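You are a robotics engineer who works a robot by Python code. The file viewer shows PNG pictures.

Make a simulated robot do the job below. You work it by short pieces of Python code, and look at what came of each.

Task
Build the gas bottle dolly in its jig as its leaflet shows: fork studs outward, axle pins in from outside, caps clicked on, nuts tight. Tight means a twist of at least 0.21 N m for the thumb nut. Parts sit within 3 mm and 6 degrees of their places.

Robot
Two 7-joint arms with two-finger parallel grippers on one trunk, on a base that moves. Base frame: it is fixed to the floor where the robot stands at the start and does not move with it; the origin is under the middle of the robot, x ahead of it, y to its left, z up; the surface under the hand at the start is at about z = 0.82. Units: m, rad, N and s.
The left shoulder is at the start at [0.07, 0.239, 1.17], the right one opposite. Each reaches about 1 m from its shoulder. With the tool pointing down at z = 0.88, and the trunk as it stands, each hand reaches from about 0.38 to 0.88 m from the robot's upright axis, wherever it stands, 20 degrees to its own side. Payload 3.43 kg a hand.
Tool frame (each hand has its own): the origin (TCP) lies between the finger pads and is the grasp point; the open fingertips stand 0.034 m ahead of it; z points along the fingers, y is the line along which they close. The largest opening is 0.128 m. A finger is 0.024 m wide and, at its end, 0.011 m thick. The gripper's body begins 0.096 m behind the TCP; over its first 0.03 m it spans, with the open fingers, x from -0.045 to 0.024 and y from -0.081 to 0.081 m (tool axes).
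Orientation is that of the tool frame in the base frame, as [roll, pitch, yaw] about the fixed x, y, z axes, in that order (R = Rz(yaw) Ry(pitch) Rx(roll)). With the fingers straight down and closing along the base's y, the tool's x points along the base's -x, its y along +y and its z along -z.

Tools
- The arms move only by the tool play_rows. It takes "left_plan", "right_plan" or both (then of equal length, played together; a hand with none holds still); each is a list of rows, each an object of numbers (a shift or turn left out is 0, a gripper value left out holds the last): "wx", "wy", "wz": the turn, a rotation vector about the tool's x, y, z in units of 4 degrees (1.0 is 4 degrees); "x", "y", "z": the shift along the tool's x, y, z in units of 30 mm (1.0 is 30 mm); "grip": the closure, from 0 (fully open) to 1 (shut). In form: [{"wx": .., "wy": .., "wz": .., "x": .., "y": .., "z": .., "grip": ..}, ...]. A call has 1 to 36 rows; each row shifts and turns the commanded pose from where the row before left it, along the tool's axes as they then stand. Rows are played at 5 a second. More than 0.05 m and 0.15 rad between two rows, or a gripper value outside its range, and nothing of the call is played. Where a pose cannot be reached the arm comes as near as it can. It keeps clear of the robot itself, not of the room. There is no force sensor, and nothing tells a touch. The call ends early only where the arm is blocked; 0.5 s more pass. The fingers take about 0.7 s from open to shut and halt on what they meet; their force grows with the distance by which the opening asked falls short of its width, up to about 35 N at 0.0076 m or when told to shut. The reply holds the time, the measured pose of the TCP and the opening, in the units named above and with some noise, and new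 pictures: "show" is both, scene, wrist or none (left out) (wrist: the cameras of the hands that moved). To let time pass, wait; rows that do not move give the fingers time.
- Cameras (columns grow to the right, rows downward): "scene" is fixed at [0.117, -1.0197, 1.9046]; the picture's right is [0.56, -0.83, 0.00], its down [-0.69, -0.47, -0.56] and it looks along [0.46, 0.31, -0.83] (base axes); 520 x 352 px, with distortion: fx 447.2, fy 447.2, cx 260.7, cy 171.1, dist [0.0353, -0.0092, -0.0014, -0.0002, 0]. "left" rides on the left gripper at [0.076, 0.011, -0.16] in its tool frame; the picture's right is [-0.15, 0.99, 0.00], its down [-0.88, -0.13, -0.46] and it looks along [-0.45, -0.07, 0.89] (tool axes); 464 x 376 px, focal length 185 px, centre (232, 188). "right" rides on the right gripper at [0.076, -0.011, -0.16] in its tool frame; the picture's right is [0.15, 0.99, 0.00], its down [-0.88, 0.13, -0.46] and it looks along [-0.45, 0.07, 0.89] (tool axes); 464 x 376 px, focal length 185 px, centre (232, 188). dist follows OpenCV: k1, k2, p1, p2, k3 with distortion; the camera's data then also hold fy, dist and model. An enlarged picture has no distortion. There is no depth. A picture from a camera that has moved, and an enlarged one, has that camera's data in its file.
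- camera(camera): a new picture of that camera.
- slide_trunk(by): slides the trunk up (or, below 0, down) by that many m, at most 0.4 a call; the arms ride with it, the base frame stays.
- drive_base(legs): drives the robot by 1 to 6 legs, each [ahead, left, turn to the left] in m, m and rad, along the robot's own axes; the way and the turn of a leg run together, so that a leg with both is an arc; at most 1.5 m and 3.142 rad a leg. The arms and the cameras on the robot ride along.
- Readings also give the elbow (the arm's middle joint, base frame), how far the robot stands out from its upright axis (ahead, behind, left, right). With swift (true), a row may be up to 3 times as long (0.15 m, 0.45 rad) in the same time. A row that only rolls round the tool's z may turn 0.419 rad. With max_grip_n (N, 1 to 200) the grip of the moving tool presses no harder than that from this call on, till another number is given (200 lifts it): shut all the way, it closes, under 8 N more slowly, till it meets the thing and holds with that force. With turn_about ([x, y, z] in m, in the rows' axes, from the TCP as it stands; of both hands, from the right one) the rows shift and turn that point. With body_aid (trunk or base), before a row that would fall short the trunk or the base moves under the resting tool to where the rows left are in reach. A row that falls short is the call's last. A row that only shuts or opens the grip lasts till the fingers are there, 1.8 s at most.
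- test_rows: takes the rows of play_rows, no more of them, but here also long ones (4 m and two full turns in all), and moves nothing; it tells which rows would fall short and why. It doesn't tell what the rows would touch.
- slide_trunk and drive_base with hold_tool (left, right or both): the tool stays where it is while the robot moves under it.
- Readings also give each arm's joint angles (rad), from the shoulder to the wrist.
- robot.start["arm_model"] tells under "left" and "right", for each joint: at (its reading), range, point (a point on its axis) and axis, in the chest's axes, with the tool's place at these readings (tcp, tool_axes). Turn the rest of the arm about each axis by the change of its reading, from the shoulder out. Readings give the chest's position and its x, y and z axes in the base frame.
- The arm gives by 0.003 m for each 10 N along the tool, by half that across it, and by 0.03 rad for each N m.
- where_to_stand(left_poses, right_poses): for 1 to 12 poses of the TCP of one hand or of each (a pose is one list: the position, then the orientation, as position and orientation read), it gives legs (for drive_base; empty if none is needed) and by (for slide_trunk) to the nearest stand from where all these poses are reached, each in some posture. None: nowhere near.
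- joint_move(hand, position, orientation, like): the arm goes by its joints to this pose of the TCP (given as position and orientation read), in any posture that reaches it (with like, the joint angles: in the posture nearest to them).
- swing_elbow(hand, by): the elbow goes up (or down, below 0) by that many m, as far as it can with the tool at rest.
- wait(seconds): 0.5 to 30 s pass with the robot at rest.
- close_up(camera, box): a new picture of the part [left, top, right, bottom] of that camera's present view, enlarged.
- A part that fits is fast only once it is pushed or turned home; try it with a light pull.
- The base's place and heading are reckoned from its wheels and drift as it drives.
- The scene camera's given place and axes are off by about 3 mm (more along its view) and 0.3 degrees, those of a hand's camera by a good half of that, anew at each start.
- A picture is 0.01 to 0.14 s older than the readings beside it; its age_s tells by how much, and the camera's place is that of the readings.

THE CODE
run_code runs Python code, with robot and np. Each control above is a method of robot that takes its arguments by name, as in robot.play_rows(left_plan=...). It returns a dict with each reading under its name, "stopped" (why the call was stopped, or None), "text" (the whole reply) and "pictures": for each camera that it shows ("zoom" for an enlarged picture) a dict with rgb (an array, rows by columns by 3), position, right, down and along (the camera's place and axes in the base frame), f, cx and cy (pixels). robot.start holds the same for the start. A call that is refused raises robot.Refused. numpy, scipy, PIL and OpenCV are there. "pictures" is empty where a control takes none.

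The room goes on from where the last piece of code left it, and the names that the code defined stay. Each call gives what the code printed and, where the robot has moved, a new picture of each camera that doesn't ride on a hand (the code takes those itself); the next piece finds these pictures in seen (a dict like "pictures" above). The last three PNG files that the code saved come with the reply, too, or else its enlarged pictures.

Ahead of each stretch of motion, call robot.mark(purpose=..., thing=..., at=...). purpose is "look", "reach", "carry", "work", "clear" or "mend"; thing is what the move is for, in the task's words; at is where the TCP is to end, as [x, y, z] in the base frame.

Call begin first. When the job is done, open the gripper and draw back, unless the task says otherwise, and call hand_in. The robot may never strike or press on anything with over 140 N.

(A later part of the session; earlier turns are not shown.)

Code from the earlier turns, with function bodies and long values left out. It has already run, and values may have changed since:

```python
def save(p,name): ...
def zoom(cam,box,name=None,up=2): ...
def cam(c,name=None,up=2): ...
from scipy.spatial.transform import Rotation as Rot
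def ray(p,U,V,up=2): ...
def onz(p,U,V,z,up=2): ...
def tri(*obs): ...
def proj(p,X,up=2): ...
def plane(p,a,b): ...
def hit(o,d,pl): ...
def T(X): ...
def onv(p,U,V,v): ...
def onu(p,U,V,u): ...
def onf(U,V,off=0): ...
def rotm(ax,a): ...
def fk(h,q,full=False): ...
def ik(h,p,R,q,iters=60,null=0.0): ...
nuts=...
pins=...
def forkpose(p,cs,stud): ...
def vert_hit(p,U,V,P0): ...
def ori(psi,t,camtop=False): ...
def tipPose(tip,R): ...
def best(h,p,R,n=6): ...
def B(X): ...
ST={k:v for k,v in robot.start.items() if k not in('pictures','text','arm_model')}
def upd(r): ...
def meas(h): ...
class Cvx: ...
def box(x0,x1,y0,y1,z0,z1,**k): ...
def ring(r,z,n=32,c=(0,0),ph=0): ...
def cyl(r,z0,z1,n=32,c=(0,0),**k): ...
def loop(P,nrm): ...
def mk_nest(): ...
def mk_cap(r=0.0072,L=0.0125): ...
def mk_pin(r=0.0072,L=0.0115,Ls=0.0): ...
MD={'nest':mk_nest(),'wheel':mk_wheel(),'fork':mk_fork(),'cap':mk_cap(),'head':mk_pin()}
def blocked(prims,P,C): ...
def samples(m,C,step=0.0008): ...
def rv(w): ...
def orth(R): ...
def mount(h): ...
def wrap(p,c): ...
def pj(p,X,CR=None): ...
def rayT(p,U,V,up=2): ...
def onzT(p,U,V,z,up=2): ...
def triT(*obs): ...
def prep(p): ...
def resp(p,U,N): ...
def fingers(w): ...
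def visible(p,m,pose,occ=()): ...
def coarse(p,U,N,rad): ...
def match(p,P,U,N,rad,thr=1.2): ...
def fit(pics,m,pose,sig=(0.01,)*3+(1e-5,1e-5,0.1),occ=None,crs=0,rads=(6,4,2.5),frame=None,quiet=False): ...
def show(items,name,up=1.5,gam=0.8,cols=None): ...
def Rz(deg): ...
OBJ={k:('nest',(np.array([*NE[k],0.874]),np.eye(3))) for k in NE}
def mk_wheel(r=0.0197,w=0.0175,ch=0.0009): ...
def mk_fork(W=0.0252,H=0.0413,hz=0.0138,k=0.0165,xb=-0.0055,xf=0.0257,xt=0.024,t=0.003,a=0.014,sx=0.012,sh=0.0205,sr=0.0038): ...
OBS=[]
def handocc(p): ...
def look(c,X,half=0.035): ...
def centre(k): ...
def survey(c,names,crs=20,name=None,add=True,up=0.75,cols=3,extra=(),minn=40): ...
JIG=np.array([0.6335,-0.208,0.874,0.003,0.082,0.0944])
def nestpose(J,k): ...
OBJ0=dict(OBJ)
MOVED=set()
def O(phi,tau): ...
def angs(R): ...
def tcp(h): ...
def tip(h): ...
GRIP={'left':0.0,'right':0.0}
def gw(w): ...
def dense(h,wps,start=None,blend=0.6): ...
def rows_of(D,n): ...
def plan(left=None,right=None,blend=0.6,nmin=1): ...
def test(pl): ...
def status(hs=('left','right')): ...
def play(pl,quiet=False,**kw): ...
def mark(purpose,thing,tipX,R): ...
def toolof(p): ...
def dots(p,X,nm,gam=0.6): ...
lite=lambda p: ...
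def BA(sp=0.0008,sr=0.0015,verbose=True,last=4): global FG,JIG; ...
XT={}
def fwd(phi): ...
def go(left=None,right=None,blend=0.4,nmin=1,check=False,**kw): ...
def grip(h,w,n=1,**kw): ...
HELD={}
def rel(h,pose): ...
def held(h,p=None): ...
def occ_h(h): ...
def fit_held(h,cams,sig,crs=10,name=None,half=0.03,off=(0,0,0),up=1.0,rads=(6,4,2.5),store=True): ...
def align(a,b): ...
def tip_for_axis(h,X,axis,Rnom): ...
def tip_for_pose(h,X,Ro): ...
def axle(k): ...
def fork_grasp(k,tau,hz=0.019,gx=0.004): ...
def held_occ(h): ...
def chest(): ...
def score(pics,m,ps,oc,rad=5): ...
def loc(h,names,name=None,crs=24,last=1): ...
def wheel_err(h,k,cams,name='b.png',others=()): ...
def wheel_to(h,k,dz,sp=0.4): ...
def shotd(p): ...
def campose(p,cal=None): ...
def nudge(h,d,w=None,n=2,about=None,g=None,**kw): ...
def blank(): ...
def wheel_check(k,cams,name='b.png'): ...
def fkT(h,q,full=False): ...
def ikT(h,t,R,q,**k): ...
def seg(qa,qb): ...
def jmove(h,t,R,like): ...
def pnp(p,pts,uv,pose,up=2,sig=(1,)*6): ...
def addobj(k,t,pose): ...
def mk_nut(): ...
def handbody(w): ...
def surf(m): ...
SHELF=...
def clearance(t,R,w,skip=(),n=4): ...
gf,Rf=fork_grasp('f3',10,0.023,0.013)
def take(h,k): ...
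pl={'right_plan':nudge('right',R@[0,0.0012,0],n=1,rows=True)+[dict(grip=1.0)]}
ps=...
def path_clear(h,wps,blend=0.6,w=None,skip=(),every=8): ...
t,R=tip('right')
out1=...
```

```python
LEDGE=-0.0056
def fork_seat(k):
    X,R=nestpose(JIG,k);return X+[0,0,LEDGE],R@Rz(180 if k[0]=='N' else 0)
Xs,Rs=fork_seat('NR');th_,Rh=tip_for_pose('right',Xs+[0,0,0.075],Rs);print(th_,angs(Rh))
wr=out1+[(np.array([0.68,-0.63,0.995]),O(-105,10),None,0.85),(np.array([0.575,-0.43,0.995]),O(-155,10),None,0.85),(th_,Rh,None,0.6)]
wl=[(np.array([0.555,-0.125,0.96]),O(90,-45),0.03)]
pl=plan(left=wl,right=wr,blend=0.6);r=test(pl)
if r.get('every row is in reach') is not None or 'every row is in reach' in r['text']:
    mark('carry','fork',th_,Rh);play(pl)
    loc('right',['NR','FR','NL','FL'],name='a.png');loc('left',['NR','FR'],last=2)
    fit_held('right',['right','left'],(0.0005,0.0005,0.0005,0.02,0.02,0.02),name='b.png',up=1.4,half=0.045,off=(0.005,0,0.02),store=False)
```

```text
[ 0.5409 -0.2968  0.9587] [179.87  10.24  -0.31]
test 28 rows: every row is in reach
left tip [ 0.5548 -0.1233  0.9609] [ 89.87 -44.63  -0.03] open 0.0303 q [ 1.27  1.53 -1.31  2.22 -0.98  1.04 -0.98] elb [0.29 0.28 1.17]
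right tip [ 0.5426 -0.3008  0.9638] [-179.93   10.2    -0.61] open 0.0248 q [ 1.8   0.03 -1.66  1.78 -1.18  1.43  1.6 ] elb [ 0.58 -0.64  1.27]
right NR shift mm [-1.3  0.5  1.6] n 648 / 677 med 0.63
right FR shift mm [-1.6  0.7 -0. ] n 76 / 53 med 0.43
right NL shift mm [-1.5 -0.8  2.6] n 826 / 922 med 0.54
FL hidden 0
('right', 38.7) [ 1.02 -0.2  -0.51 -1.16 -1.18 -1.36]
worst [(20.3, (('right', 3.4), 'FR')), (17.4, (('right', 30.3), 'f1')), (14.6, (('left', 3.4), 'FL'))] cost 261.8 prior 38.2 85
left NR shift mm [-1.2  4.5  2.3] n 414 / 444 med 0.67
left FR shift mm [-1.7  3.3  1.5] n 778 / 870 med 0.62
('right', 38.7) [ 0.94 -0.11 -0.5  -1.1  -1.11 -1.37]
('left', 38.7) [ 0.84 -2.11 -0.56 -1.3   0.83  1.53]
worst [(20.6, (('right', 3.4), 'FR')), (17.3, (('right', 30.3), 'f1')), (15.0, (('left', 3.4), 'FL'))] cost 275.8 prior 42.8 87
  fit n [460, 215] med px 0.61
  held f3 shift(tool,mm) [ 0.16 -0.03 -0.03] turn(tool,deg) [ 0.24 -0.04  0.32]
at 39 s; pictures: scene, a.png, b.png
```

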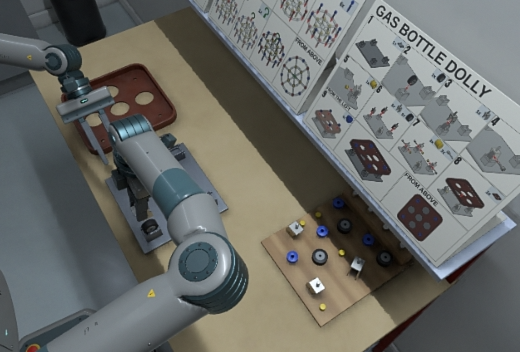

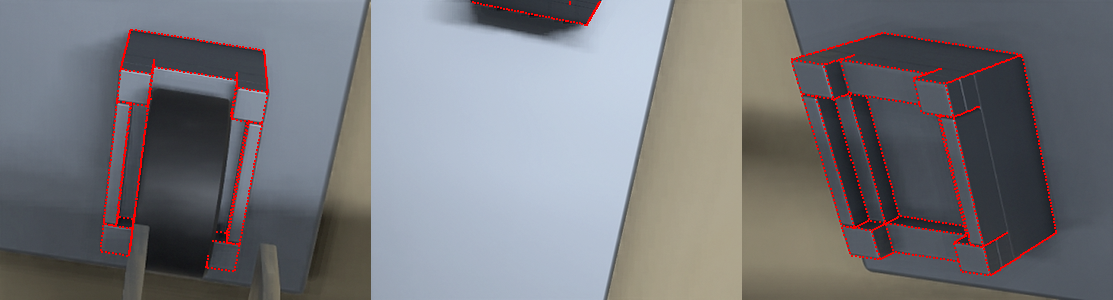

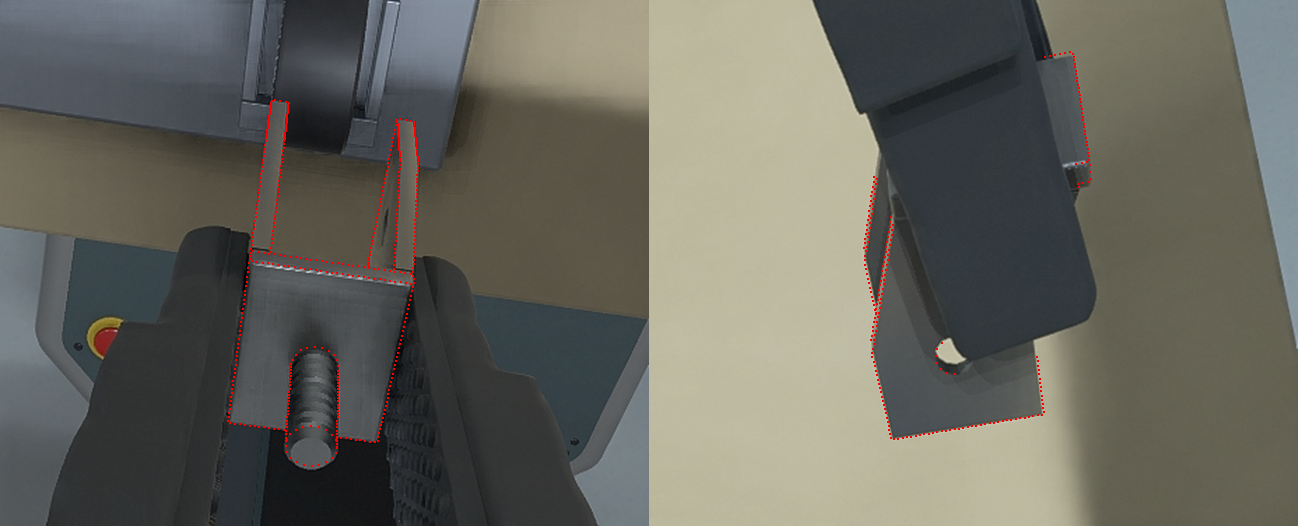

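```python
MD['fork']=mk_fork(sh=0.0215,sr=0.0038);HELD['right']=('f3',MD['fork'],HELD['right'][2])
other={'left':'right','right':'left'}
def fork_err(h,k,cams,name='b.png',others=(),others2=()):
    loc(h,[k]+list(others))
    if other[h] in cams: loc(other[h],[k]+list(others2),last=1)
    ps=fit_held(h,cams,(0.0004,0.0004,0.0004,0.01,0.01,0.01),name=name,up=1.4,half=0.042,off=(0.003,0,0.012))
    Xs,Rs=fork_seat(k);print('fork - seat mm',np.round((ps[0]-Xs)*1e3,2),'turn deg',np.round(np.degrees(Rot.from_matrix(ps[1]@Rs.T).as_rotvec()),2))
    if not name:blank()
    return ps[0]-Xs
def fork_to(h,k,dz,sp=0.35,off=(0,0,0)):
    Xs,Rs=fork_seat(k);t2,R2=tip_for_pose(h,Xs+[0,0,dz]+off,Rs);mark('carry','fork',t2,R2);go(**{h:[(t2,R2,None,sp)]},blend=0.2,nmin=2)
fit_held('right',['right','left'],(0.0005,0.0005,0.0005,0.02,0.02,0.02),half=0.045,off=(0.005,0,0.02))
fork_to('right','NR',0.038,0.5)
fork_err('right','NR',['right','left'],others=['NL'],others2=['FR'])
```

```text
fit n [458, 227] med px 0.61
  held f3 shift(tool,mm) [ 0.19 -0.03  0.02] turn(tool,deg) [ 0.21 -0.08  0.3 ]
right tip [ 0.5376 -0.2927  0.9191] [-180.     10.35   -0.49] open 0.0248 q [ 1.75  0.01 -1.71  1.78 -1.25  1.38  1.62] elb [ 0.58 -0.63  1.24]
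right NR shift mm [-0.7  1.3  0.5] n 517 / 594 med 0.65
right NL shift mm [-0.4  0.   0.5] n 844 / 913 med 0.49
('right', 39.8) [ 1.6  -1.21  0.26 -0.64 -1.33 -0.5 ]
worst [(21.1, (('right', 3.4), 'FR')), (17.2, (('right', 30.3), 'f1')), (13.9, (('left', 3.4), 'FL'))] cost 289.9 prior 46.7 89
left NR shift mm [-0.   1.7  1.7] n 412 / 435 med 0.69
left FR shift mm [-0.7  1.   1.1] n 780 / 870 med 0.56
('left', 39.8) [ 0.6  -1.86 -0.28 -1.39  1.02  1.68]
worst [(21.2, (('right', 3.4), 'FR')), (17.1, (('right', 30.3), 'f1')), (14.0, (('left', 3.4), 'FL'))] cost 302.0 prior 50.6 91
  fit n [444, 211] med px 0.58
  held f3 shift(tool,mm) [ 0.33 -0.04 -0.85] turn(tool,deg) [ 0.01 -0.18  0.03]
fork - seat mm [-1.63  2.85 36.52] turn deg [ 0.36  0.36 -0.22]
at 40 s; pictures: scene, b.png
```

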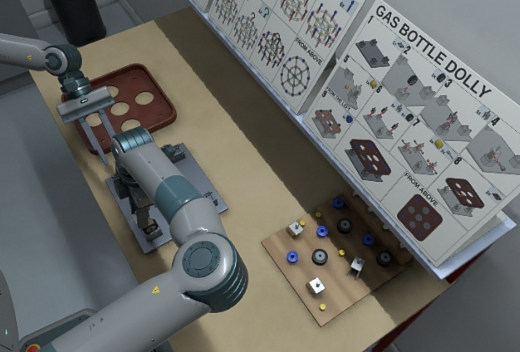

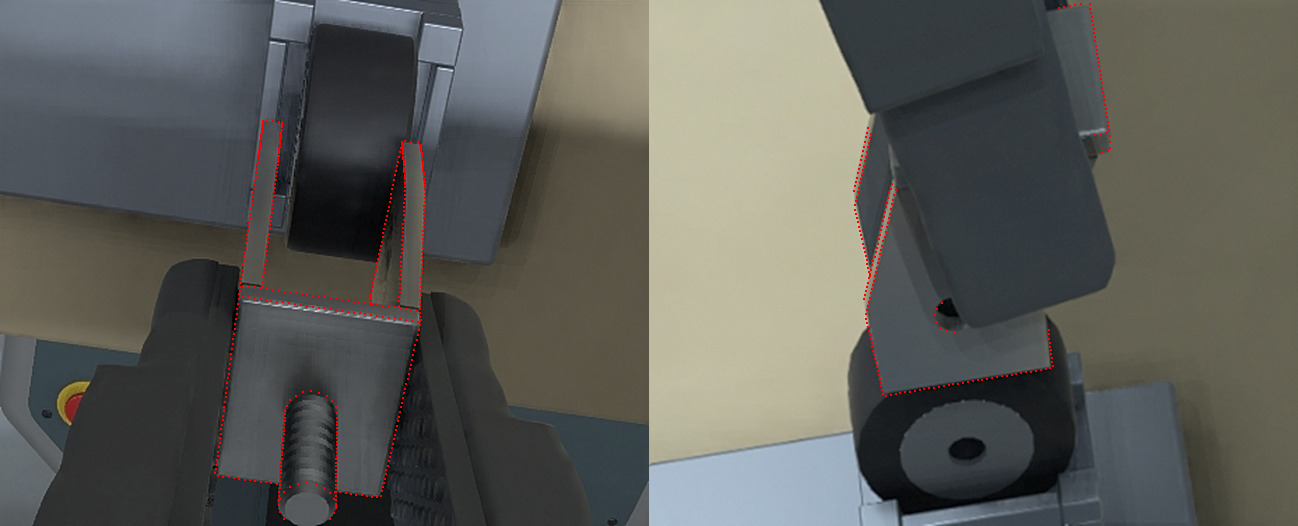

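```python
p=wrap(robot.camera(camera='right')['pictures']['right'],'right')
print(p['C0'],p['age_s'],[(o[0]['C0'],o[1],o[0]['age_s']) for o in OBS if o[0]['shot']==p['shot']])
print([(o[0]['C0'],o[1]) for o in OBS if o[0]['shot']==('right',38.7)])
o=survey('right',['NR','NL'],crs=10,add=False,extra=held_occ('right'));blank()
```

```text
[ 0.6463 -0.2828  1.0969] 0.026 [(array([ 0.6463, -0.2828,  1.0969]), 'NR', 0.026), (array([ 0.6463, -0.2828,  1.0969]), 'NL', 0.026)]
[(array([ 0.6517, -0.2913,  1.1414]), 'NR'), (array([ 0.6517, -0.2913,  1.1414]), 'FR'), (array([ 0.6517, -0.2913,  1.1414]), 'NL')]
right NR shift mm [0.4 0.1 1.4] n 501 / 566 med 0.59
right NL shift mm [ 0.6 -1.2  1.6] n 847 / 913 med 0.54
at 40 s; pictures: z.png
```

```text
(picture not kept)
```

```python
nudge('right',[0.0015,-0.0027,-0.001])
fork_err('right','NR',['right','left'],others=['NL'],others2=['FR'],name=None)
```

```text
right tip [ 0.5395 -0.2995  0.9197] [179.93  10.19  -0.53] open 0.0248 q [ 1.75  0.02 -1.71  1.79 -1.25  1.38  1.62] elb [ 0.58 -0.63  1.24]
right NR shift mm [ 0.4 -0.9  1.6] n 529 / 626 med 0.75
right NL shift mm [ 0.7 -1.8  1.3] n 811 / 880 med 0.52
('right', 40.5) [ 1.27 -0.29 -0.18  0.17 -1.09  0.43]
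worst [(21.2, (('right', 3.4), 'FR')), (17.0, (('right', 30.3), 'f1')), (13.3, (('left', 3.4), 'FL'))] cost 312.7 prior 52.7 93
left NR shift mm [-0.1  2.1  2.3] n 403 / 433 med 0.68
left FR shift mm [-0.7  1.1  1.2] n 787 / 870 med 0.71
('right', 40.5) [ 1.24 -0.24 -0.17  0.2  -1.07  0.4 ]
worst [(21.4, (('right', 3.4), 'FR')), (17.0, (('right', 30.3), 'f1')), (13.3, (('left', 3.4), 'FL'))] cost 325.5 prior 56.9 95
  fit n [443, 214] med px 0.52
  held f3 shift(tool,mm) [ 0.32 -0.08 -0.51] turn(tool,deg) [ 0.05 -0.08  0.06]
fork - seat mm [-0.1  -2.01 36.32] turn deg [ 0.45  0.3  -0.36]
at 41 s; pictures: scene, z.png
```

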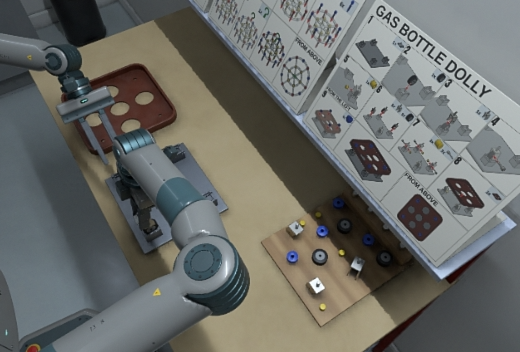

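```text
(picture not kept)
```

```python
def nud(h,d,w=None,n=1,settle=2,about=None,**kw):
    return play({h+'_plan':nudge(h,d,w,n,about,rows=True)+[{}]*settle},**kw)
nud('right',[0.0001,0.0019,-0.001])
fork_err('right','NR',['right','left'],others=['NL'],others2=['FR'],name=None)
```

```text
right tip [ 0.5404 -0.2965  0.917 ] [-179.99   10.29   -0.43] open 0.0248 q [ 1.74  0.02 -1.71  1.79 -1.25  1.38  1.62] elb [ 0.58 -0.64  1.24]
right NR shift mm [1.1 0.5 0.2] n 524 / 553 med 0.61
right NL shift mm [ 1.3 -0.5 -0.2] n 841 / 880 med 0.57
('right', 41.2) [ 0.63 -0.69  0.91  0.41 -0.27  0.81]
worst [(21.5, (('right', 3.4), 'FR')), (17.1, (('right', 30.3), 'f1')), (12.9, (('right', 8.3), 'f2'))] cost 335.0 prior 59.5 97
left NR shift mm [-0.1  1.6  1.9] n 400 / 433 med 0.64
left FR shift mm [-1.   1.4  1.6] n 771 / 870 med 0.56
('left', 41.2) [ 0.5  -1.67 -0.27 -1.22  0.82  1.22]
worst [(21.5, (('right', 3.4), 'FR')), (17.1, (('right', 30.3), 'f1')), (12.9, (('right', 8.3), 'f2'))] cost 345.7 prior 63.0 99
  fit n [446, 205] med px 0.50
  held f3 shift(tool,mm) [-0.04  0.01  0.09] turn(tool,deg) [ 0.04  0.12 -0.04]
fork - seat mm [ 0.3  -0.48 35.18] turn deg [ 0.37  0.32 -0.28]
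at 41 s; pictures: scene, z.png
```

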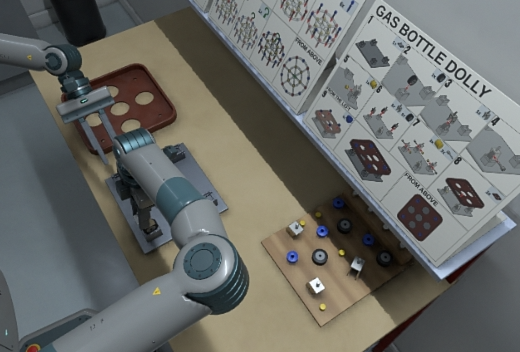

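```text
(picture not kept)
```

```python
nud('right',[-0.0003,0.0005,-0.027],np.radians([-0.35,-0.3,0.28]),n=5,about=held('right')[0],settle=2)
fork_err('right','NR',['right','left'],others=['NL'],others2=['FR'],name='b.png')
```

```text
right tip [ 0.5393 -0.298   0.8934] [-179.45   10.28    0.17] open 0.0248 q [ 1.71  0.   -1.75  1.78 -1.29  1.36  1.61] elb [ 0.58 -0.63  1.22]
right NR shift mm [ 0.3 -0.9  1.7] n 440 / 477 med 0.64
right NL shift mm [ 0.4 -1.7  1.8] n 801 / 875 med 0.53
('right', 42.9) [ 0.42  0.2   0.04  0.14 -0.6   0.22]
worst [(21.5, (('right', 3.4), 'FR')), (17.1, (('right', 30.3), 'f1')), (13.0, (('right', 8.3), 'f2'))] cost 352.9 prior 64.1 101
left NR shift mm [0.4 0.5 0.2] n 382 / 433 med 0.75
left FR shift mm [-0.3  0.9  0.8] n 766 / 870 med 0.56
('left', 42.9) [ 0.16 -1.47  0.07 -1.25  1.08  1.08]
worst [(21.6, (('right', 3.4), 'FR')), (17.1, (('right', 30.3), 'f1')), (13.0, (('right', 8.3), 'f2'))] cost 361.7 prior 66.6 103
  fit n [421, 202] med px 0.79
  held f3 shift(tool,mm) [ 0.33 -0.2  -0.61] turn(tool,deg) [ 0.18  0.46 -0.35]
fork - seat mm [ 0.28 -0.59 10.1 ] turn deg [-0.02 -0.22  0.52]
at 43 s; pictures: scene, b.png
```

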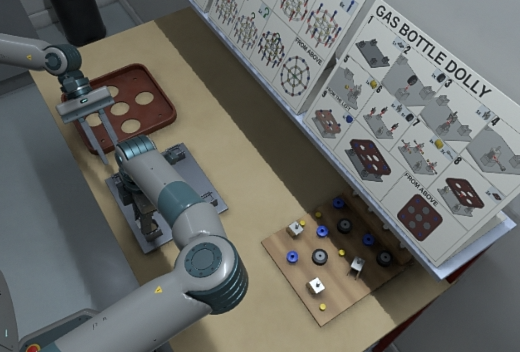

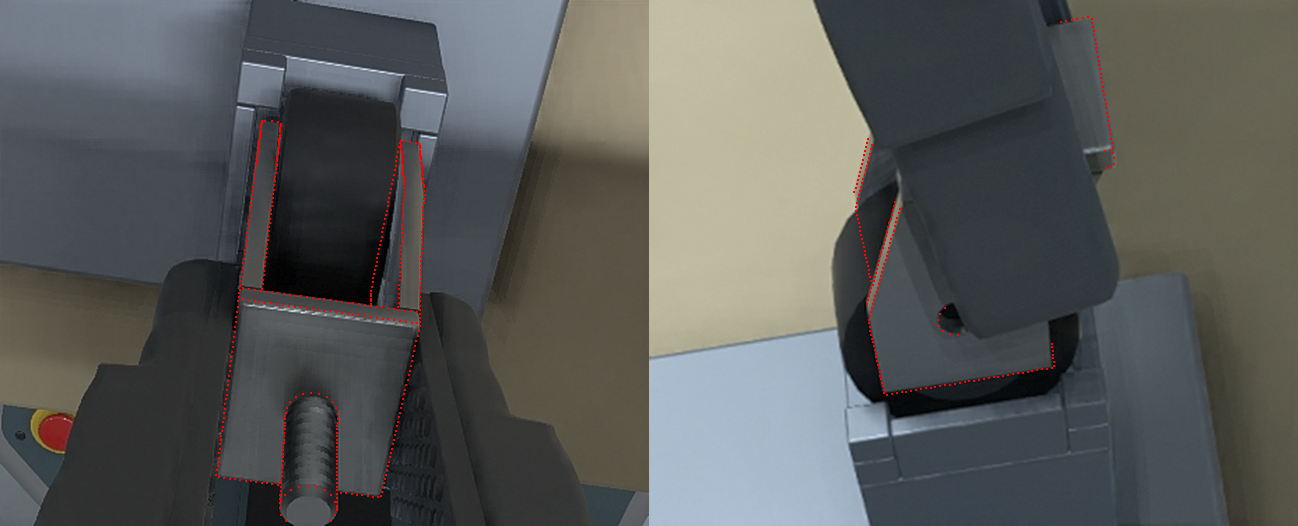

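```python
X=held('right')[0]
rows=nudge('right',[-0.0002,0.0006,-0.003],np.radians([0,0,-0.3]),1,X,rows=True)+nudge('right',[0,0,-0.0072],None,3,X,rows=True)+[{}]
play({'right_plan':rows})
fork_err('right','NR',['right','left'],others=['NL'],others2=['FR'],name='b.png')
```

```text
right tip [ 0.539  -0.2956  0.8877] [-179.42    9.75    0.49] open 0.0248 q [ 1.71 -0.   -1.76  1.78 -1.3   1.36  1.62] elb [ 0.58 -0.62  1.22]
right NR shift mm [0.4 0.3 0.9] n 453 / 498 med 0.67
right NL shift mm [ 0.3 -0.4  1.1] n 812 / 875 med 0.50
('right', 43.9) [ 0.32 -0.1  -0.14 -0.33 -0.38 -0.73]
worst [(21.6, (('right', 3.4), 'FR')), (17.1, (('right', 30.3), 'f1')), (13.0, (('right', 8.3), 'f2'))] cost 369.4 prior 67.6 105
left NR shift mm [ 1.2 -1.9 -0.5] n 305 / 428 med 0.62
left FR shift mm [ 0.4 -0.6  0.8] n 780 / 870 med 0.69
('right', 43.9) [ 0.35 -0.1  -0.15 -0.33 -0.4  -0.73]
worst [(21.6, (('right', 3.4), 'FR')), (17.1, (('right', 30.3), 'f1')), (13.0, (('right', 8.3), 'f2'))] cost 375.1 prior 68.9 107
  fit n [393, 191] med px 0.63
  held f3 shift(tool,mm) [0.19 0.06 0.18] turn(tool,deg) [-0.06  0.6   0.09]
fork - seat mm [0.32 0.47 5.05] turn deg [-0.43 -1.32  0.47]
at 44 s; pictures: scene, b.png
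```

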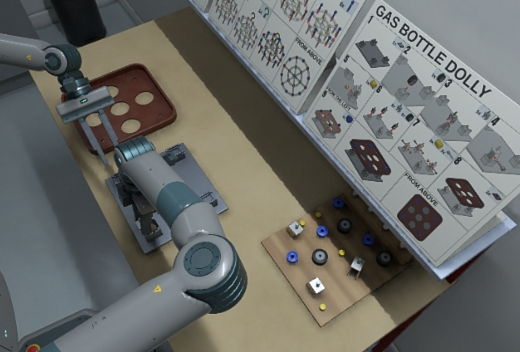

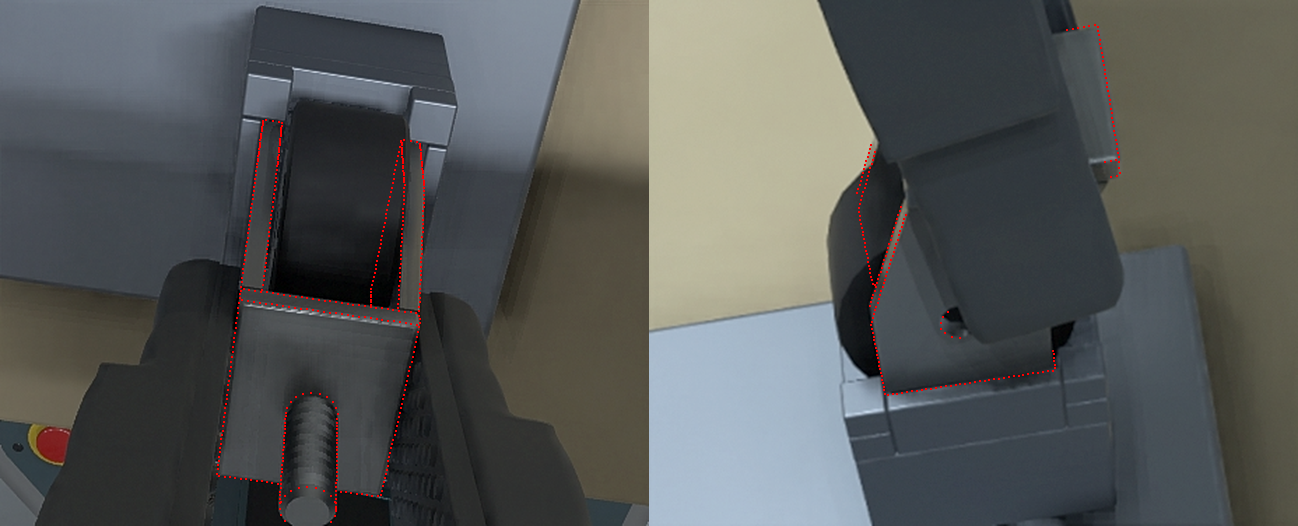

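```python
robot.mark(purpose='mend',thing='fork',at=ST['right_position'])
X=held('right')[0]
rows=nudge('right',[0,0,0.0055],None,1,X,rows=True)+nudge('right',[-0.0006,-0.0003,0.0005],np.radians([0,0.5,0]),1,X,rows=True)+[{}]
play({'right_plan':rows})
fork_err('right','NR',['right','left'],others=['NL'],others2=['FR'],name='b.png')
```

```text
right tip [ 0.539  -0.2943  0.8868] [-179.9    10.71    0.4 ] open 0.0248 q [ 1.7  -0.   -1.75  1.77 -1.29  1.36  1.61] elb [ 0.58 -0.63  1.22]
right NR shift mm [ 0.3  1.4 -0.1] n 446 / 439 med 0.57
right NL shift mm [ 0.9  0.6 -0.3] n 805 / 875 med 0.51
('right', 44.6) [ 0.29 -1.18  0.81  0.04 -0.18  1.67]
worst [(21.8, (('right', 3.4), 'FR')), (17.1, (('right', 30.3), 'f1')), (13.2, (('right', 8.3), 'f2'))] cost 384.4 prior 71.6 109
left NR shift mm [-1.2  2.3  0.2] n 323 / 433 med 0.58
left FR shift mm [-2.2  3.6  1.6] n 766 / 870 med 0.54
('right', 44.6) [ 0.29 -1.16  0.8   0.05 -0.18  1.67]
worst [(21.8, (('right', 3.4), 'FR')), (17.1, (('right', 30.3), 'f1')), (13.2, (('right', 8.3), 'f2'))] cost 393.3 prior 74.1 111
  fit n [408, 177] med px 0.61
  held f3 shift(tool,mm) [ 0.25  0.12 -0.09] turn(tool,deg) [-0.15  0.34  0.08]
fork - seat mm [0.33 0.53 5.13] turn deg [-0.45 -0.69  0.12]
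at 45 s; pictures: scene, b.png
```

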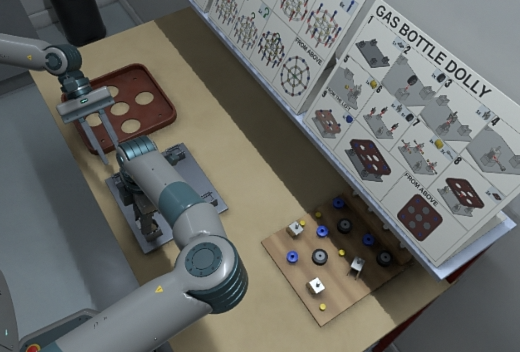

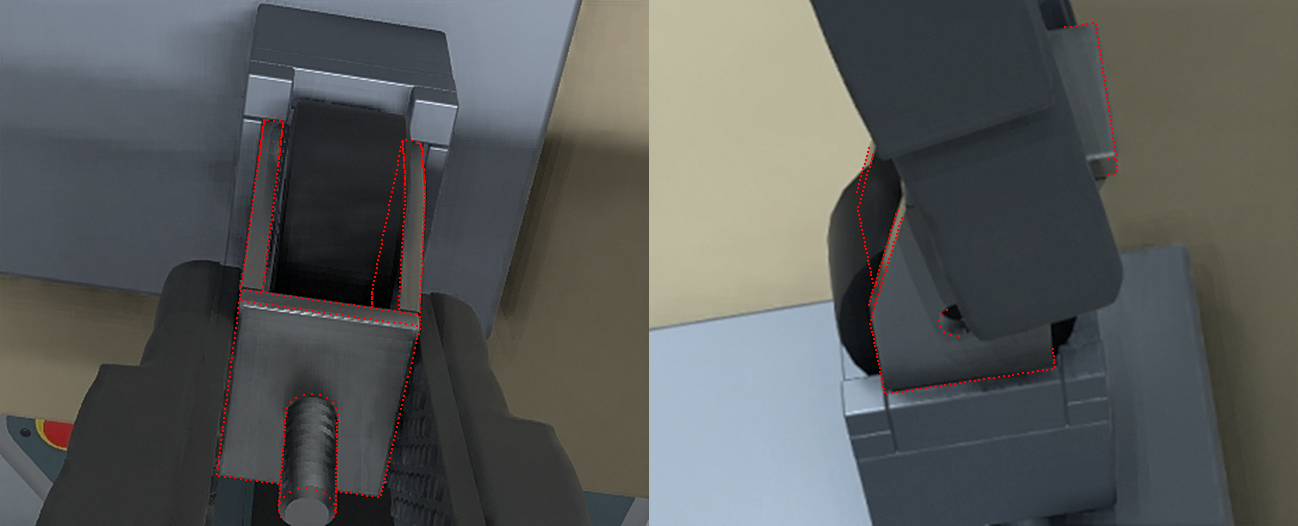

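```python
Xn,_=nestpose(JIG,'NR')
pa=look('right',Xn+[0.014,0,0],0.017);pb=look('left',Xn+[0,0.013,0],0.017)
show([(pa,),(pb,)],'a.png',up=1.6,gam=0.55)
```

```text
at 45 s; pictures: a.png
```

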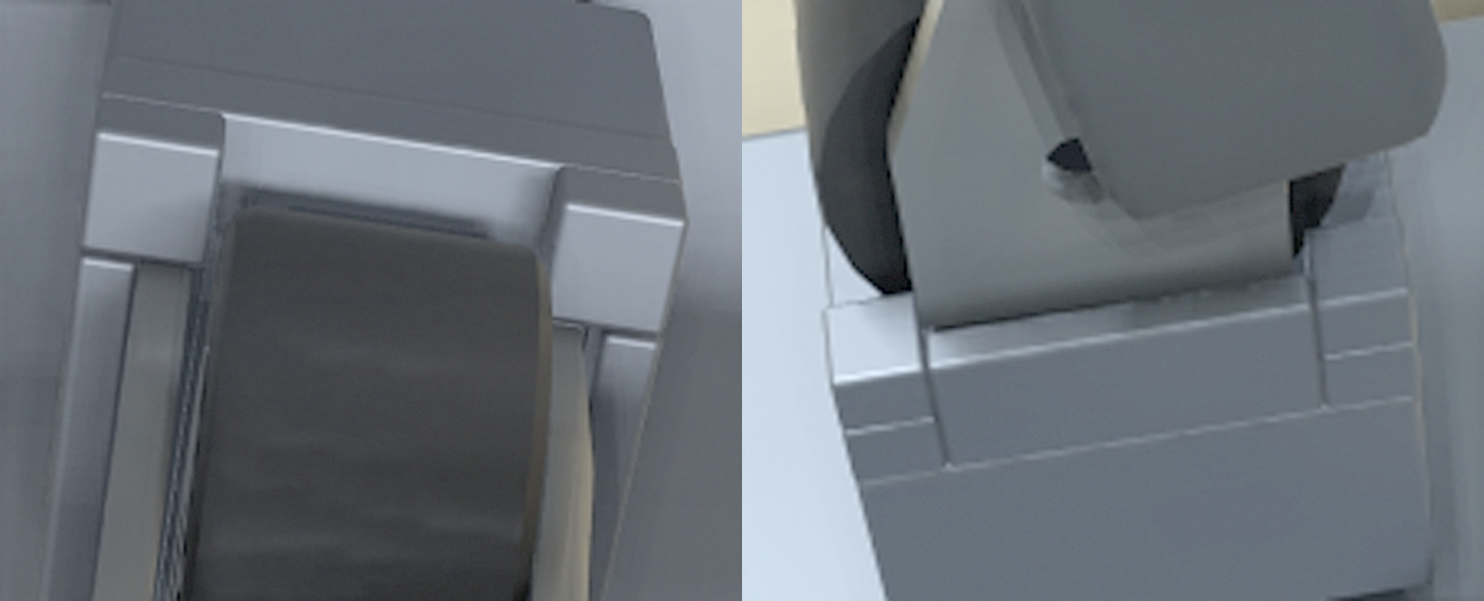

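```python
nud('right',[0,0,0.003],settle=1)
fork_err('right','NR',['right','left'],others=['NL'],others2=['FR'],name=None)
pa=look('right',Xn+[0.014,0,0],0.017);pb=look('left',Xn+[0,0.013,0],0.017)
show([(pa,),(pb,)],'a.png',up=1.2,gam=0.55)
```

```text
right tip [ 0.5383 -0.2966  0.8912] [-179.9    10.6     0.32] open 0.0248 q [ 1.71  0.   -1.75  1.78 -1.29  1.36  1.62] elb [ 0.58 -0.63  1.22]
right NR shift mm [-1.  -1.   1.5] n 497 / 474 med 0.52
right NL shift mm [-1.2 -1.8  1.1] n 801 / 875 med 0.51
('right', 45.2) [ 1.37 -0.35  0.42  0.46 -0.98  0.26]
worst [(21.9, (('right', 3.4), 'FR')), (17.0, (('right', 30.3), 'f1')), (13.2, (('right', 8.3), 'f2'))] cost 401.5 prior 76.3 113
left NR shift mm [-0.   0.1  0.1] n 349 / 424 med 0.71
left FR shift mm [-1.1  1.7  1.9] n 773 / 870 med 0.52
('left', 45.2) [ 0.23 -1.5   0.18 -1.46  0.08 -0.12]
worst [(21.9, (('right', 3.4), 'FR')), (17.0, (('right', 30.3), 'f1')), (13.2, (('right', 8.3), 'f2'))] cost 409.8 prior 78.5 115
  fit n [391, 199] med px 0.58
  held f3 shift(tool,mm) [ 0.13  0.05 -0.12] turn(tool,deg) [-0.12  0.13 -0.1 ]
fork - seat mm [1.17 0.38 8.12] turn deg [-0.46 -1.    0.03]
at 45 s; pictures: scene, z.png, a.png
```

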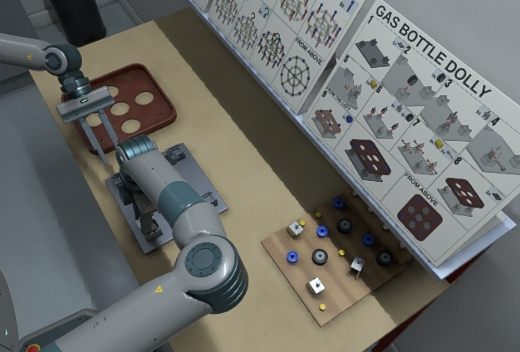

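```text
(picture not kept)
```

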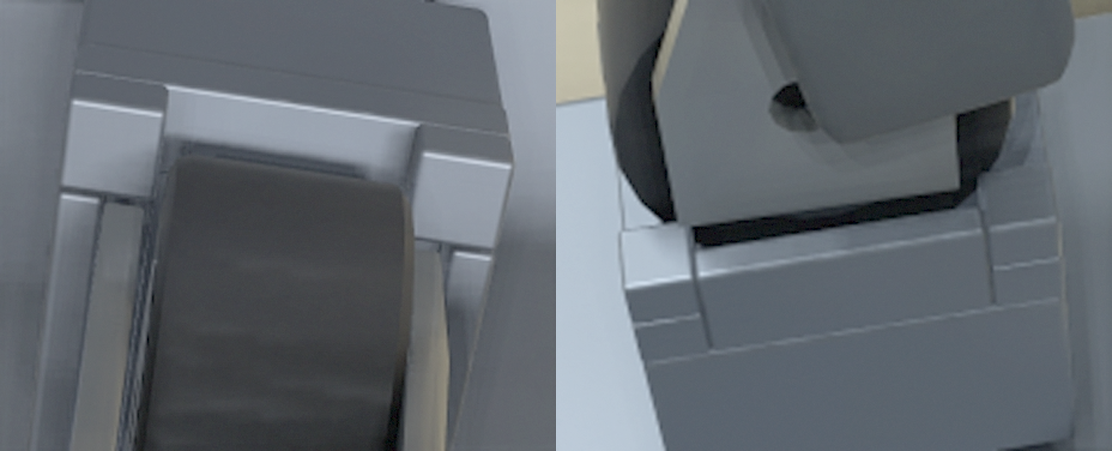

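```python
robot.mark(purpose='carry',thing='fork',at=ST['right_position'])
nud('right',[-0.0012,-0.0004,-0.0012],np.radians([0.35,0.8,0]),n=1,about=held('right')[0],settle=2)
e=fork_err('right','NR',['right','left'],others=['NL'],others2=['FR'],name=None)
```

```text
right tip [ 0.5392 -0.2966  0.8911] [-179.98   11.47   -0.27] open 0.0248 q [ 1.7   0.   -1.74  1.77 -1.28  1.36  1.61] elb [ 0.58 -0.63  1.22]
right NR shift mm [ 2.  -0.9  1.4] n 520 / 477 med 0.67
right NL shift mm [ 1.8 -1.9  1.1] n 803 / 873 med 0.52
('right', 45.8) [ 0.05  0.6   0.14  0.46 -0.21 -0.2 ]
worst [(21.8, (('right', 3.4), 'FR')), (17.0, (('right', 30.3), 'f1')), (13.3, (('right', 8.3), 'f2'))] cost 418.4 prior 80.3 117
left NR shift mm [-0.1  0.5  0.6] n 350 / 423 med 0.81
left FR shift mm [-1.1  1.6  1.8] n 784 / 870 med 0.54
('right', 45.8) [ 0.05  0.62  0.14  0.47 -0.21 -0.2 ]
worst [(21.9, (('right', 3.4), 'FR')), (17.0, (('right', 30.3), 'f1')), (13.4, (('right', 8.3), 'f2'))] cost 427.3 prior 82.7 119
  fit n [396, 183] med px 0.68
  held f3 shift(tool,mm) [-0.01  0.09  0.15] turn(tool,deg) [-0.17  0.04 -0.11]
fork - seat mm [-0.98  0.47  8.09] turn deg [-0.04 -0.08  0.14]
at 46 s; pictures: scene, z.png
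```

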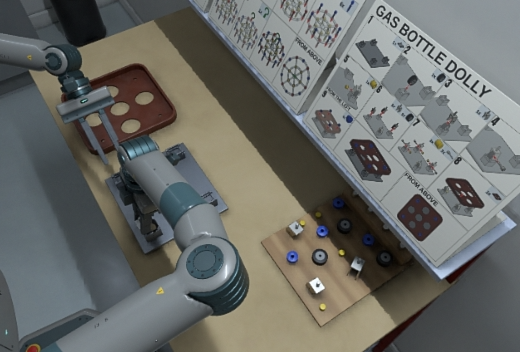

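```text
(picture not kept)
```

```python
def steps(h,ds,settle=1,**kw):
    p,R=tcp(h);rows=[]
    for d in ds:
        x=R.T@np.array(d,float)*1e-3/0.03;rows.append(dict(x=float(x[0]),y=float(x[1]),z=float(x[2])))
    return play({h+'_plan':rows+[{}]*settle},**kw)
steps('right',[(0.4,-0.3,-2.5),(0.4,-0.3,-1.5),(0.5,-0.3,-0.8)])
e=fork_err('right','NR',['right','left'],others=['NL'],others2=['FR'],name=None)
```

```text
right tip [ 0.5387 -0.2954  0.8848] [-179.84   11.5    -0.31] open 0.0248 q [ 1.69  0.01 -1.75  1.77 -1.28  1.36  1.6 ] elb [ 0.58 -0.63  1.21]
right NR shift mm [0.1 1.4 0.7] n 377 / 452 med 0.72
right NL shift mm [-0.3  0.9  0.3] n 788 / 872 med 0.51
('right', 47.1) [ 0.38 -0.66  0.48 -0.62 -0.1  -1.15]
worst [(22.0, (('right', 3.4), 'FR')), (17.1, (('right', 30.3), 'f1')), (13.3, (('right', 8.3), 'f2'))] cost 435.1 prior 84.0 121
left NR shift mm [-0.   1.3  1.3] n 367 / 427 med 0.72
left FR shift mm [-0.6  1.1  1.3] n 778 / 870 med 0.70
('right', 47.1) [ 0.38 -0.64  0.48 -0.61 -0.1  -1.16]
worst [(22.1, (('right', 3.4), 'FR')), (17.1, (('right', 30.3), 'f1')), (13.3, (('right', 8.3), 'f2'))] cost 444.5 prior 86.9 123
  fit n [421, 139] med px 0.66
  held f3 shift(tool,mm) [ 0.19 -0.04 -0.2 ] turn(tool,deg) [0.02 0.   0.02]
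fork - seat mm [ 0.53 -0.66  2.53] turn deg [-0.05 -0.09  0.22]
at 47 s; pictures: scene, z.png
```

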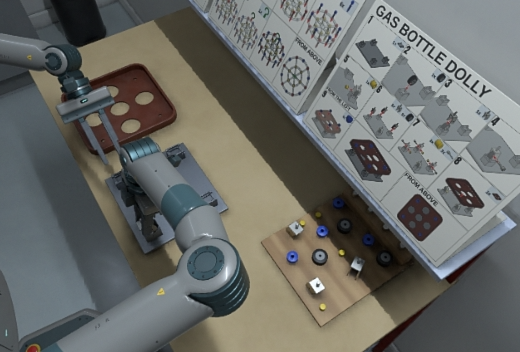

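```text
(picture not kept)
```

```python
t,R=tip('right')
d=R.T@np.array([-0.4,0.5,-2.8])*1e-3/0.03
play({'right_plan':[dict(x=float(d[0]),y=float(d[1]),z=float(d[2])),{}]},quiet=True)
t,R=tip('right');t2=t+[0.008,-0.01,0.085]
mark('clear','fork',t2,R)
GRIP['right']=gw(0.042)
pl=plan(right=[(t-0.05*R[:,2],R,None,0.5),(t2,R)],blend=0.4);pl['right_plan']=[dict(grip=gw(0.042))]+pl['right_plan'];play(pl)
del HELD['right']
def fork_check(k,cams,name='b.png'):
    Xs,Rs=fork_seat(k);pics=[look(c,Xs+[0,0,0.025],0.045) for c in cams]
    oc=lambda p:sum([[(fingers(ST[h+'_opening']),TC[h])] for h in TC],[])+[(MD['nest']['pr'],nestpose(JIG,k)),(MD['wheel']['pr'],OBJ['W'+k][1])]
    TC={h:tcp(h) for h in('left','right')}
    ps,ob=fit(pics,MD['fork'],(Xs,Rs),sig=(0.001,0.001,0.002,0.02,0.02,0.02),occ=oc,crs=10)
    print('fork',k,'- seat',np.round((ps[0]-Xs)*1e3,2),np.round(np.degrees(Rot.from_matrix(ps[1]@Rs.T).as_rotvec()),2));OBJ['F'+k]=('fork',ps)
    if name:show([(p,[(MD['fork'],ps)],oc) for p in pics],name,up=1.4)
    return ps
OBJ['FNR']=('fork',fork_seat('NR'))
loc('right',['NR','NL']);loc('left',['NR','FR'])
fork_check('NR',['left','right']);
```

```text
right tip [ 0.5467 -0.3058  0.9669] [179.97  11.14  -0.19] open 0.0418 q [ 1.8   0.04 -1.65  1.76 -1.17  1.45  1.58] elb [ 0.57 -0.65  1.26]
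right NR shift mm [ 0.6 -0.   2.5] n 442 / 523 med 0.71
right NL shift mm [ 1.1 -0.7  2.4] n 825 / 919 med 0.54
('right', 49.5) [-0.06 -0.38 -0.88 -0.73 -0.27  0.51]
worst [(22.1, (('right', 3.4), 'FR')), (17.0, (('right', 30.3), 'f1')), (13.4, (('right', 8.3), 'f2'))] cost 452.2 prior 88.4 125
left NR shift mm [0.  0.6 0.8] n 385 / 418 med 0.59
left FR shift mm [-0.6  0.9  1. ] n 775 / 870 med 0.57
('left', 49.5) [ 0.12 -1.41  0.17 -1.26  0.45  0.53]
worst [(22.2, (('right', 3.4), 'FR')), (17.0, (('right', 30.3), 'f1')), (13.4, (('right', 8.3), 'f2'))] cost 460.2 prior 90.5 127
  fit n [377, 394] med px 0.79
fork NR - seat [0.45 0.05 0.32] [0.11 0.24 0.04]
at 50 s; pictures: scene, b.png
```

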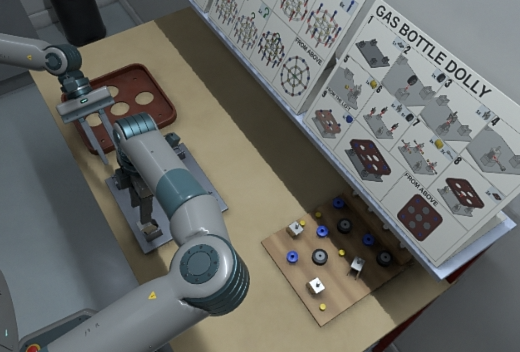

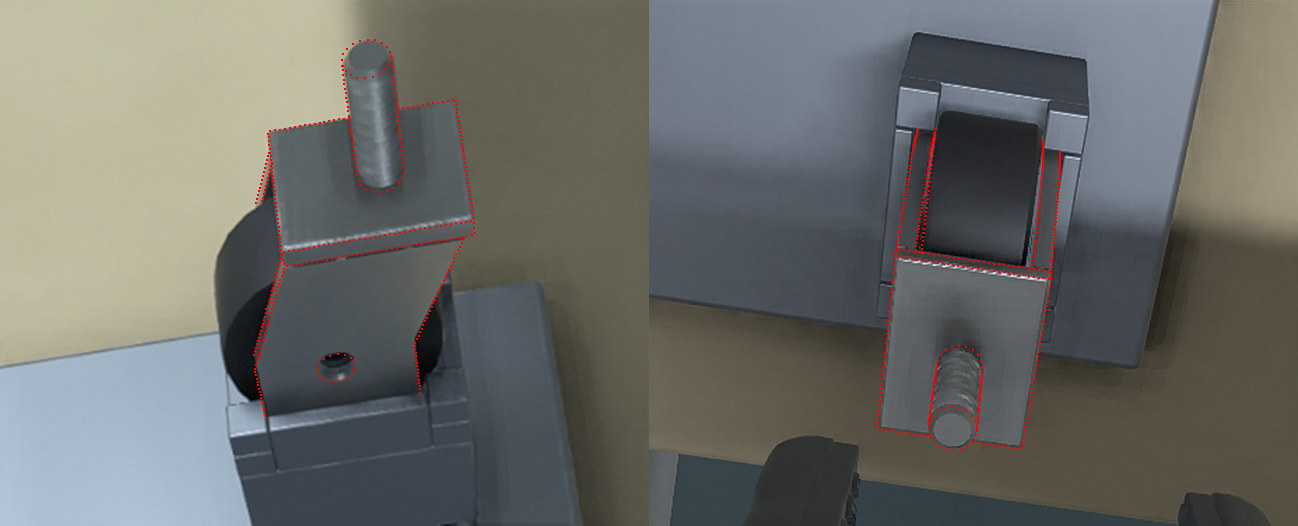

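```python
for k in pins:
    v=pins[k];addobj(k,'head',(np.array([v[0]+0.003,v[1]+0.0055,0.8735]),np.eye(3)))
MD['rack']=dict(pr=[box(-0.014,0.016,-0.12,0.12,-0.044,0)],ln=[]);OBJ['rack']=('rack',(np.array([1.0545,-0.594,0.8732]),np.eye(3)))
def apex_grasp(Xbot,phi,tau,up=0.0016,fw=0.001):
    R=O(phi,tau);return np.array(Xbot)+[0,0,up]+fw*fwd(phi)-0.0116*R[:,0],R
def pin_grasp(k,phi,tau=56): return apex_grasp(OBJ[k][1][0],phi,tau)
def cap_grasp(k,phi,tau=50): return apex_grasp(OBJ[k][1][0]-[0,0,0.0128],phi,tau,up=0.0018)
for tau in(54,57,60):
    g,R=pin_grasp('p4',0,tau);print(tau,clearance(g,R,0.03,['p4','rack']),clearance(g+[0,0,0.048],R,0.014,['p4'],2))
for k in('c1','c2'):
  for phi in(-15,-25,-35,-50,-65):
    g,R=cap_grasp(k,phi);print(k,phi,clearance(g,R,0.028,[k],3))
print(survey('scene',['p1','p2','p3','p4'],crs=10,add=False,name='a.png',cols=4,up=0.6,minn=20) and '')
```

```text
54 [(17.6, 'p3', 1), (29.2, 'f5', 6), (34.5, 'w4', 1), (36.7, 'n3', 1)] [(12.5, 'shelf', 5), (33.9, 'p3', 0)]
57 [(17.9, 'p3', 1), (18.8, 'f5', 6), (33.5, 'f4', 4), (34.5, 'w4', 1)] [(21.4, 'shelf', 5), (33.9, 'p3', 0)]
60 [(8.0, 'f5', 6), (18.1, 'p3', 1), (28.0, 'f4', 4), (34.4, 'w4', 1)] [(31.9, 'shelf', 5), (33.9, 'p3', 0)]
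c1 -15 [(-10.0, 'f1', 3), (9.2, 'n2', 2), (24.0, 'c2', 0)]
c1 -25 [(-10.4, 'f1', 3), (12.7, 'n2', 2), (22.0, 'c2', 0)]
c1 -35 [(-7.5, 'f1', 3), (16.3, 'n2', 2), (19.0, 'c2', 0)]
c1 -50 [(-10.1, 'f1', 3), (12.6, 'c2', 0), (20.1, 'n2', 2)]
c1 -65 [(-7.0, 'f1', 3), (10.9, 'c2', 0), (20.4, 'n2', 0)]
c2 -15 [(-0.2, 'f1', 3), (3.0, 'n2', 3), (17.9, 'w3', 2)]
c2 -25 [(6.6, 'f1', 3), (6.8, 'n2', 3), (16.4, 'c1', 3)]
c2 -35 [(6.8, 'f1', 3), (10.4, 'n2', 2), (13.8, 'c1', 3)]
c2 -50 [(5.9, 'n2', 2), (8.5, 'c1', 3), (13.4, 'f1', 3)]
c2 -65 [(3.9, 'c1', 3), (4.9, 'n2', 2), (18.2, 'n4', 0)]
scene p1 shift mm [-1.2  0.4 -0.1] n 43 / 76 med 0.91
scene p2 shift mm [-1.6 -0.2 -0. ] n 44 / 76 med 0.71
scene p3 shift mm [-1.4  0.1 -0.1] n 45 / 76 med 0.68
scene p4 shift mm [-1.   0.7 -0.2] n 40 / 76 med 0.92
at 50 s; pictures: a.png
```

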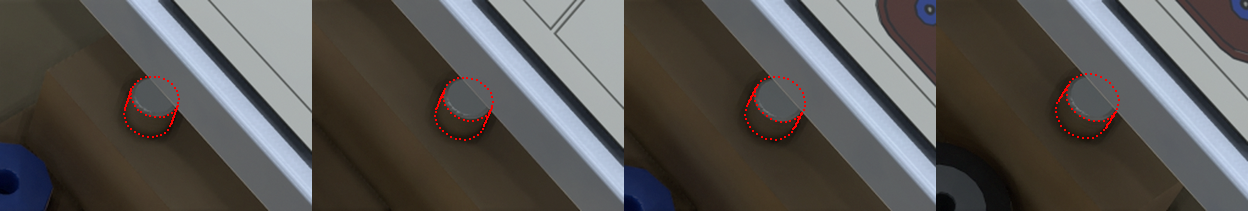

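```python
gp,Rp_=pin_grasp('p4',0,57);pp=gp-0.06*Rp_[:,2]+[0,0,0.005]
gc,Rc_=cap_grasp('c2',-40,50);pc_=gc-0.075*Rc_[:,2]+[0,0,0.01]
wr=[(np.array([0.60,-0.46,1.02]),O(-135,15),0.04),(np.array([0.72,-0.66,1.02]),O(-50,38),0.035),(np.array([0.84,-0.685,0.985]),O(-5,55),0.03,0.8),(pp,Rp_,0.03,0.55)]
wl=[(np.array([0.60,-0.14,1.01]),O(70,-25),0.03,0.5),(np.array([0.72,-0.25,1.01]),O(10,20),0.03,0.7),(pc_+[-0.06,0.05,0.05],O(-35,46),0.028,0.7),(pc_,Rc_,0.028,0.4)]
path_clear('right',wr,every=24,blend=0.8);path_clear('left',wl,every=24,blend=0.8)
pl=plan(left=wl,right=wr,blend=0.8);test(pl)
def hands_gap(wl,wr,blend=0.8,n=14):
    Ds={'left':dense('left',wl,blend=blend),'right':dense('right',wr,blend=blend)};out=[]
    for s in np.linspace(0,1,n):
        P={}
        for h,(X,Q,g,L) in Ds.items():
            i=int(s*(len(X)-1));R=Rot.from_quat(Q[i]).as_matrix();P[h]=np.vstack([c.V for c in handbody(0.128*(1-g[i]))])@R.T+X[i]-0.034*R[:,2]
        out.append(round(np.linalg.norm(P['left'][:,None]-P['right'][None],axis=2).min()*1e3))
    print('gap',out)
hands_gap(wl,wr)
```

```text
39:FNR0/999 40:FNR0/999 46:FNR2/999 56:FNR2/999 63:FNR2/999 86:FNR2/999 97:FNR2/999 110:FNR3/999 135:FNR3/999 144:f11/999 139:f11/999 137:f11/999 138:f11/999 137:shelf4/999 123:shelf4/999 115:shelf4/999 111:shelf4/999 110:shelf4/999 107:f50/999 91:f50/999 74:f50/999 67:f50/999 74:f51/999 81:f51/999 75:f40/999 49:f40/999 35:f40/999 42:f41/999 48:f41/999 39:f56/999
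61:NL0/999 62:NL0/999 66:NL0/999 73:NL0/999 75:NL0/999 83:NL0/999 91:FL2/999 99:FL2/999 106:FL2/999 111:FL0/999 115:FL0/999 118:FL0/999 121:FNR0/999 115:FNR0/999 120:WNR0/999 122:NL0/999 120:NL0/999 123:NL0/999 127:NL1/999 118:FR0/999 103:FR0/999 88:FR0/999 80:FR0/999 92:FR1/999 102:shelf5/999 92:shelf5/999 82:shelf4/999 76:shelf4/999 59:f12/999 39:f12/999 25:f12/999 16:f12/999 15:f12/999
test 39 rows: every row is in reach
gap [133, 155, 172, 169, 130, 122, 127, 138, 158, 171, 173, 154, 141, 133]
at 50 s; pictures: scene
```

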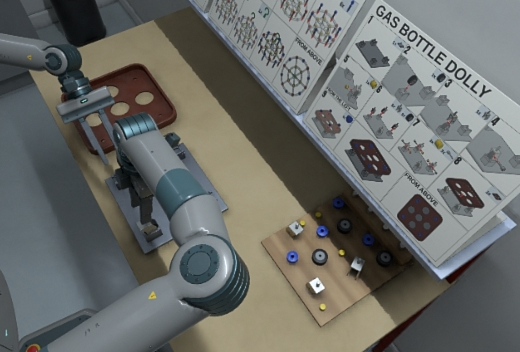

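```python
pc_=pc_+[0,0.012,0.008]
wr=[(np.array([0.60,-0.46,1.025]),O(-135,15),0.04),(np.array([0.73,-0.665,1.025]),O(-50,38),0.035),(np.array([0.88,-0.69,0.995]),O(-5,56),0.03,0.85),(pp,Rp_,0.03,0.55)]
wl=[(np.array([0.60,-0.14,1.01]),O(70,-25),0.03,0.7),(np.array([0.72,-0.25,1.01]),O(10,20),0.03,0.8),(pc_+[-0.05,0.05,0.045],O(-35,46),0.028,0.75),(pc_,Rc_,0.028,0.4)]
pl=plan(left=wl,right=wr,blend=0.8);print(len(pl['left_plan']))
mark('reach','axle pin and cap',pp,Rp_)
play(pl)
loc('right',['p4','w4','f4','p3','w3'],name='a.png');loc('left',['c2','f1','w3','c1','p1'],name='b.png')
```

```text
34
left tip [ 0.9109 -0.4439  0.9068] [-39.8   49.9    0.07] open 0.0295 q [ 1.38  0.5  -1.52  1.62 -2.3   0.82 -2.39] elb [ 0.6  -0.01  1.1 ]
right tip [ 1.0143 -0.682   0.9233] [ 0.35 57.03 -0.07] open 0.0305 q [ 1.71  0.52 -2.12  1.36 -2.5   0.58 -1.65] elb [ 0.52 -0.85  1.21]
right p4 shift mm [ 1.2 -0.9 -1. ] n 28 / 76 med 0.69
right w4 shift mm [ 1.3 -1.7 -0. ] n 275 / 324 med 0.55
right f4 shift mm [ 1.2 -1.8  0.2] n 519 / 589 med 0.45
right p3 shift mm [-1.  -1.4 -0.1] n 27 / 75 med 0.69
right w3 shift mm [ 1.6 -1.6 -0.1] n 307 / 324 med 0.49
('right', 57.6) [-0.97  1.41  0.01 -0.09  0.24  0.67]
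worst [(22.0, (('right', 3.4), 'FR')), (16.8, (('right', 30.3), 'f1')), (13.0, (('right', 8.3), 'f2'))] cost 468.8 prior 90.6 132
left c2 shift mm [ 2.6 -1.7 -0.5] n 70 / 78 med 0.87
left f1 shift mm [ 2.9 -2.3 -0.6] n 610 / 656 med 0.49
left w3 shift mm [ 2.4 -1.3 -0.8] n 238 / 239 med 0.51
left c1 shift mm [ 4.2 -3.7 -1.6] n 67 / 78 med 0.88
p1 hidden 0
('right', 57.6) [-0.72  1.31  0.1  -0.38  0.33  0.83]
worst [(22.4, (('right', 3.4), 'FR')), (16.4, (('right', 30.3), 'f1')), (13.5, (('scene', 3.4), 'f2'))] cost 487.2 prior 94.8 136
at 58 s; pictures: scene, a.png, b.png
```

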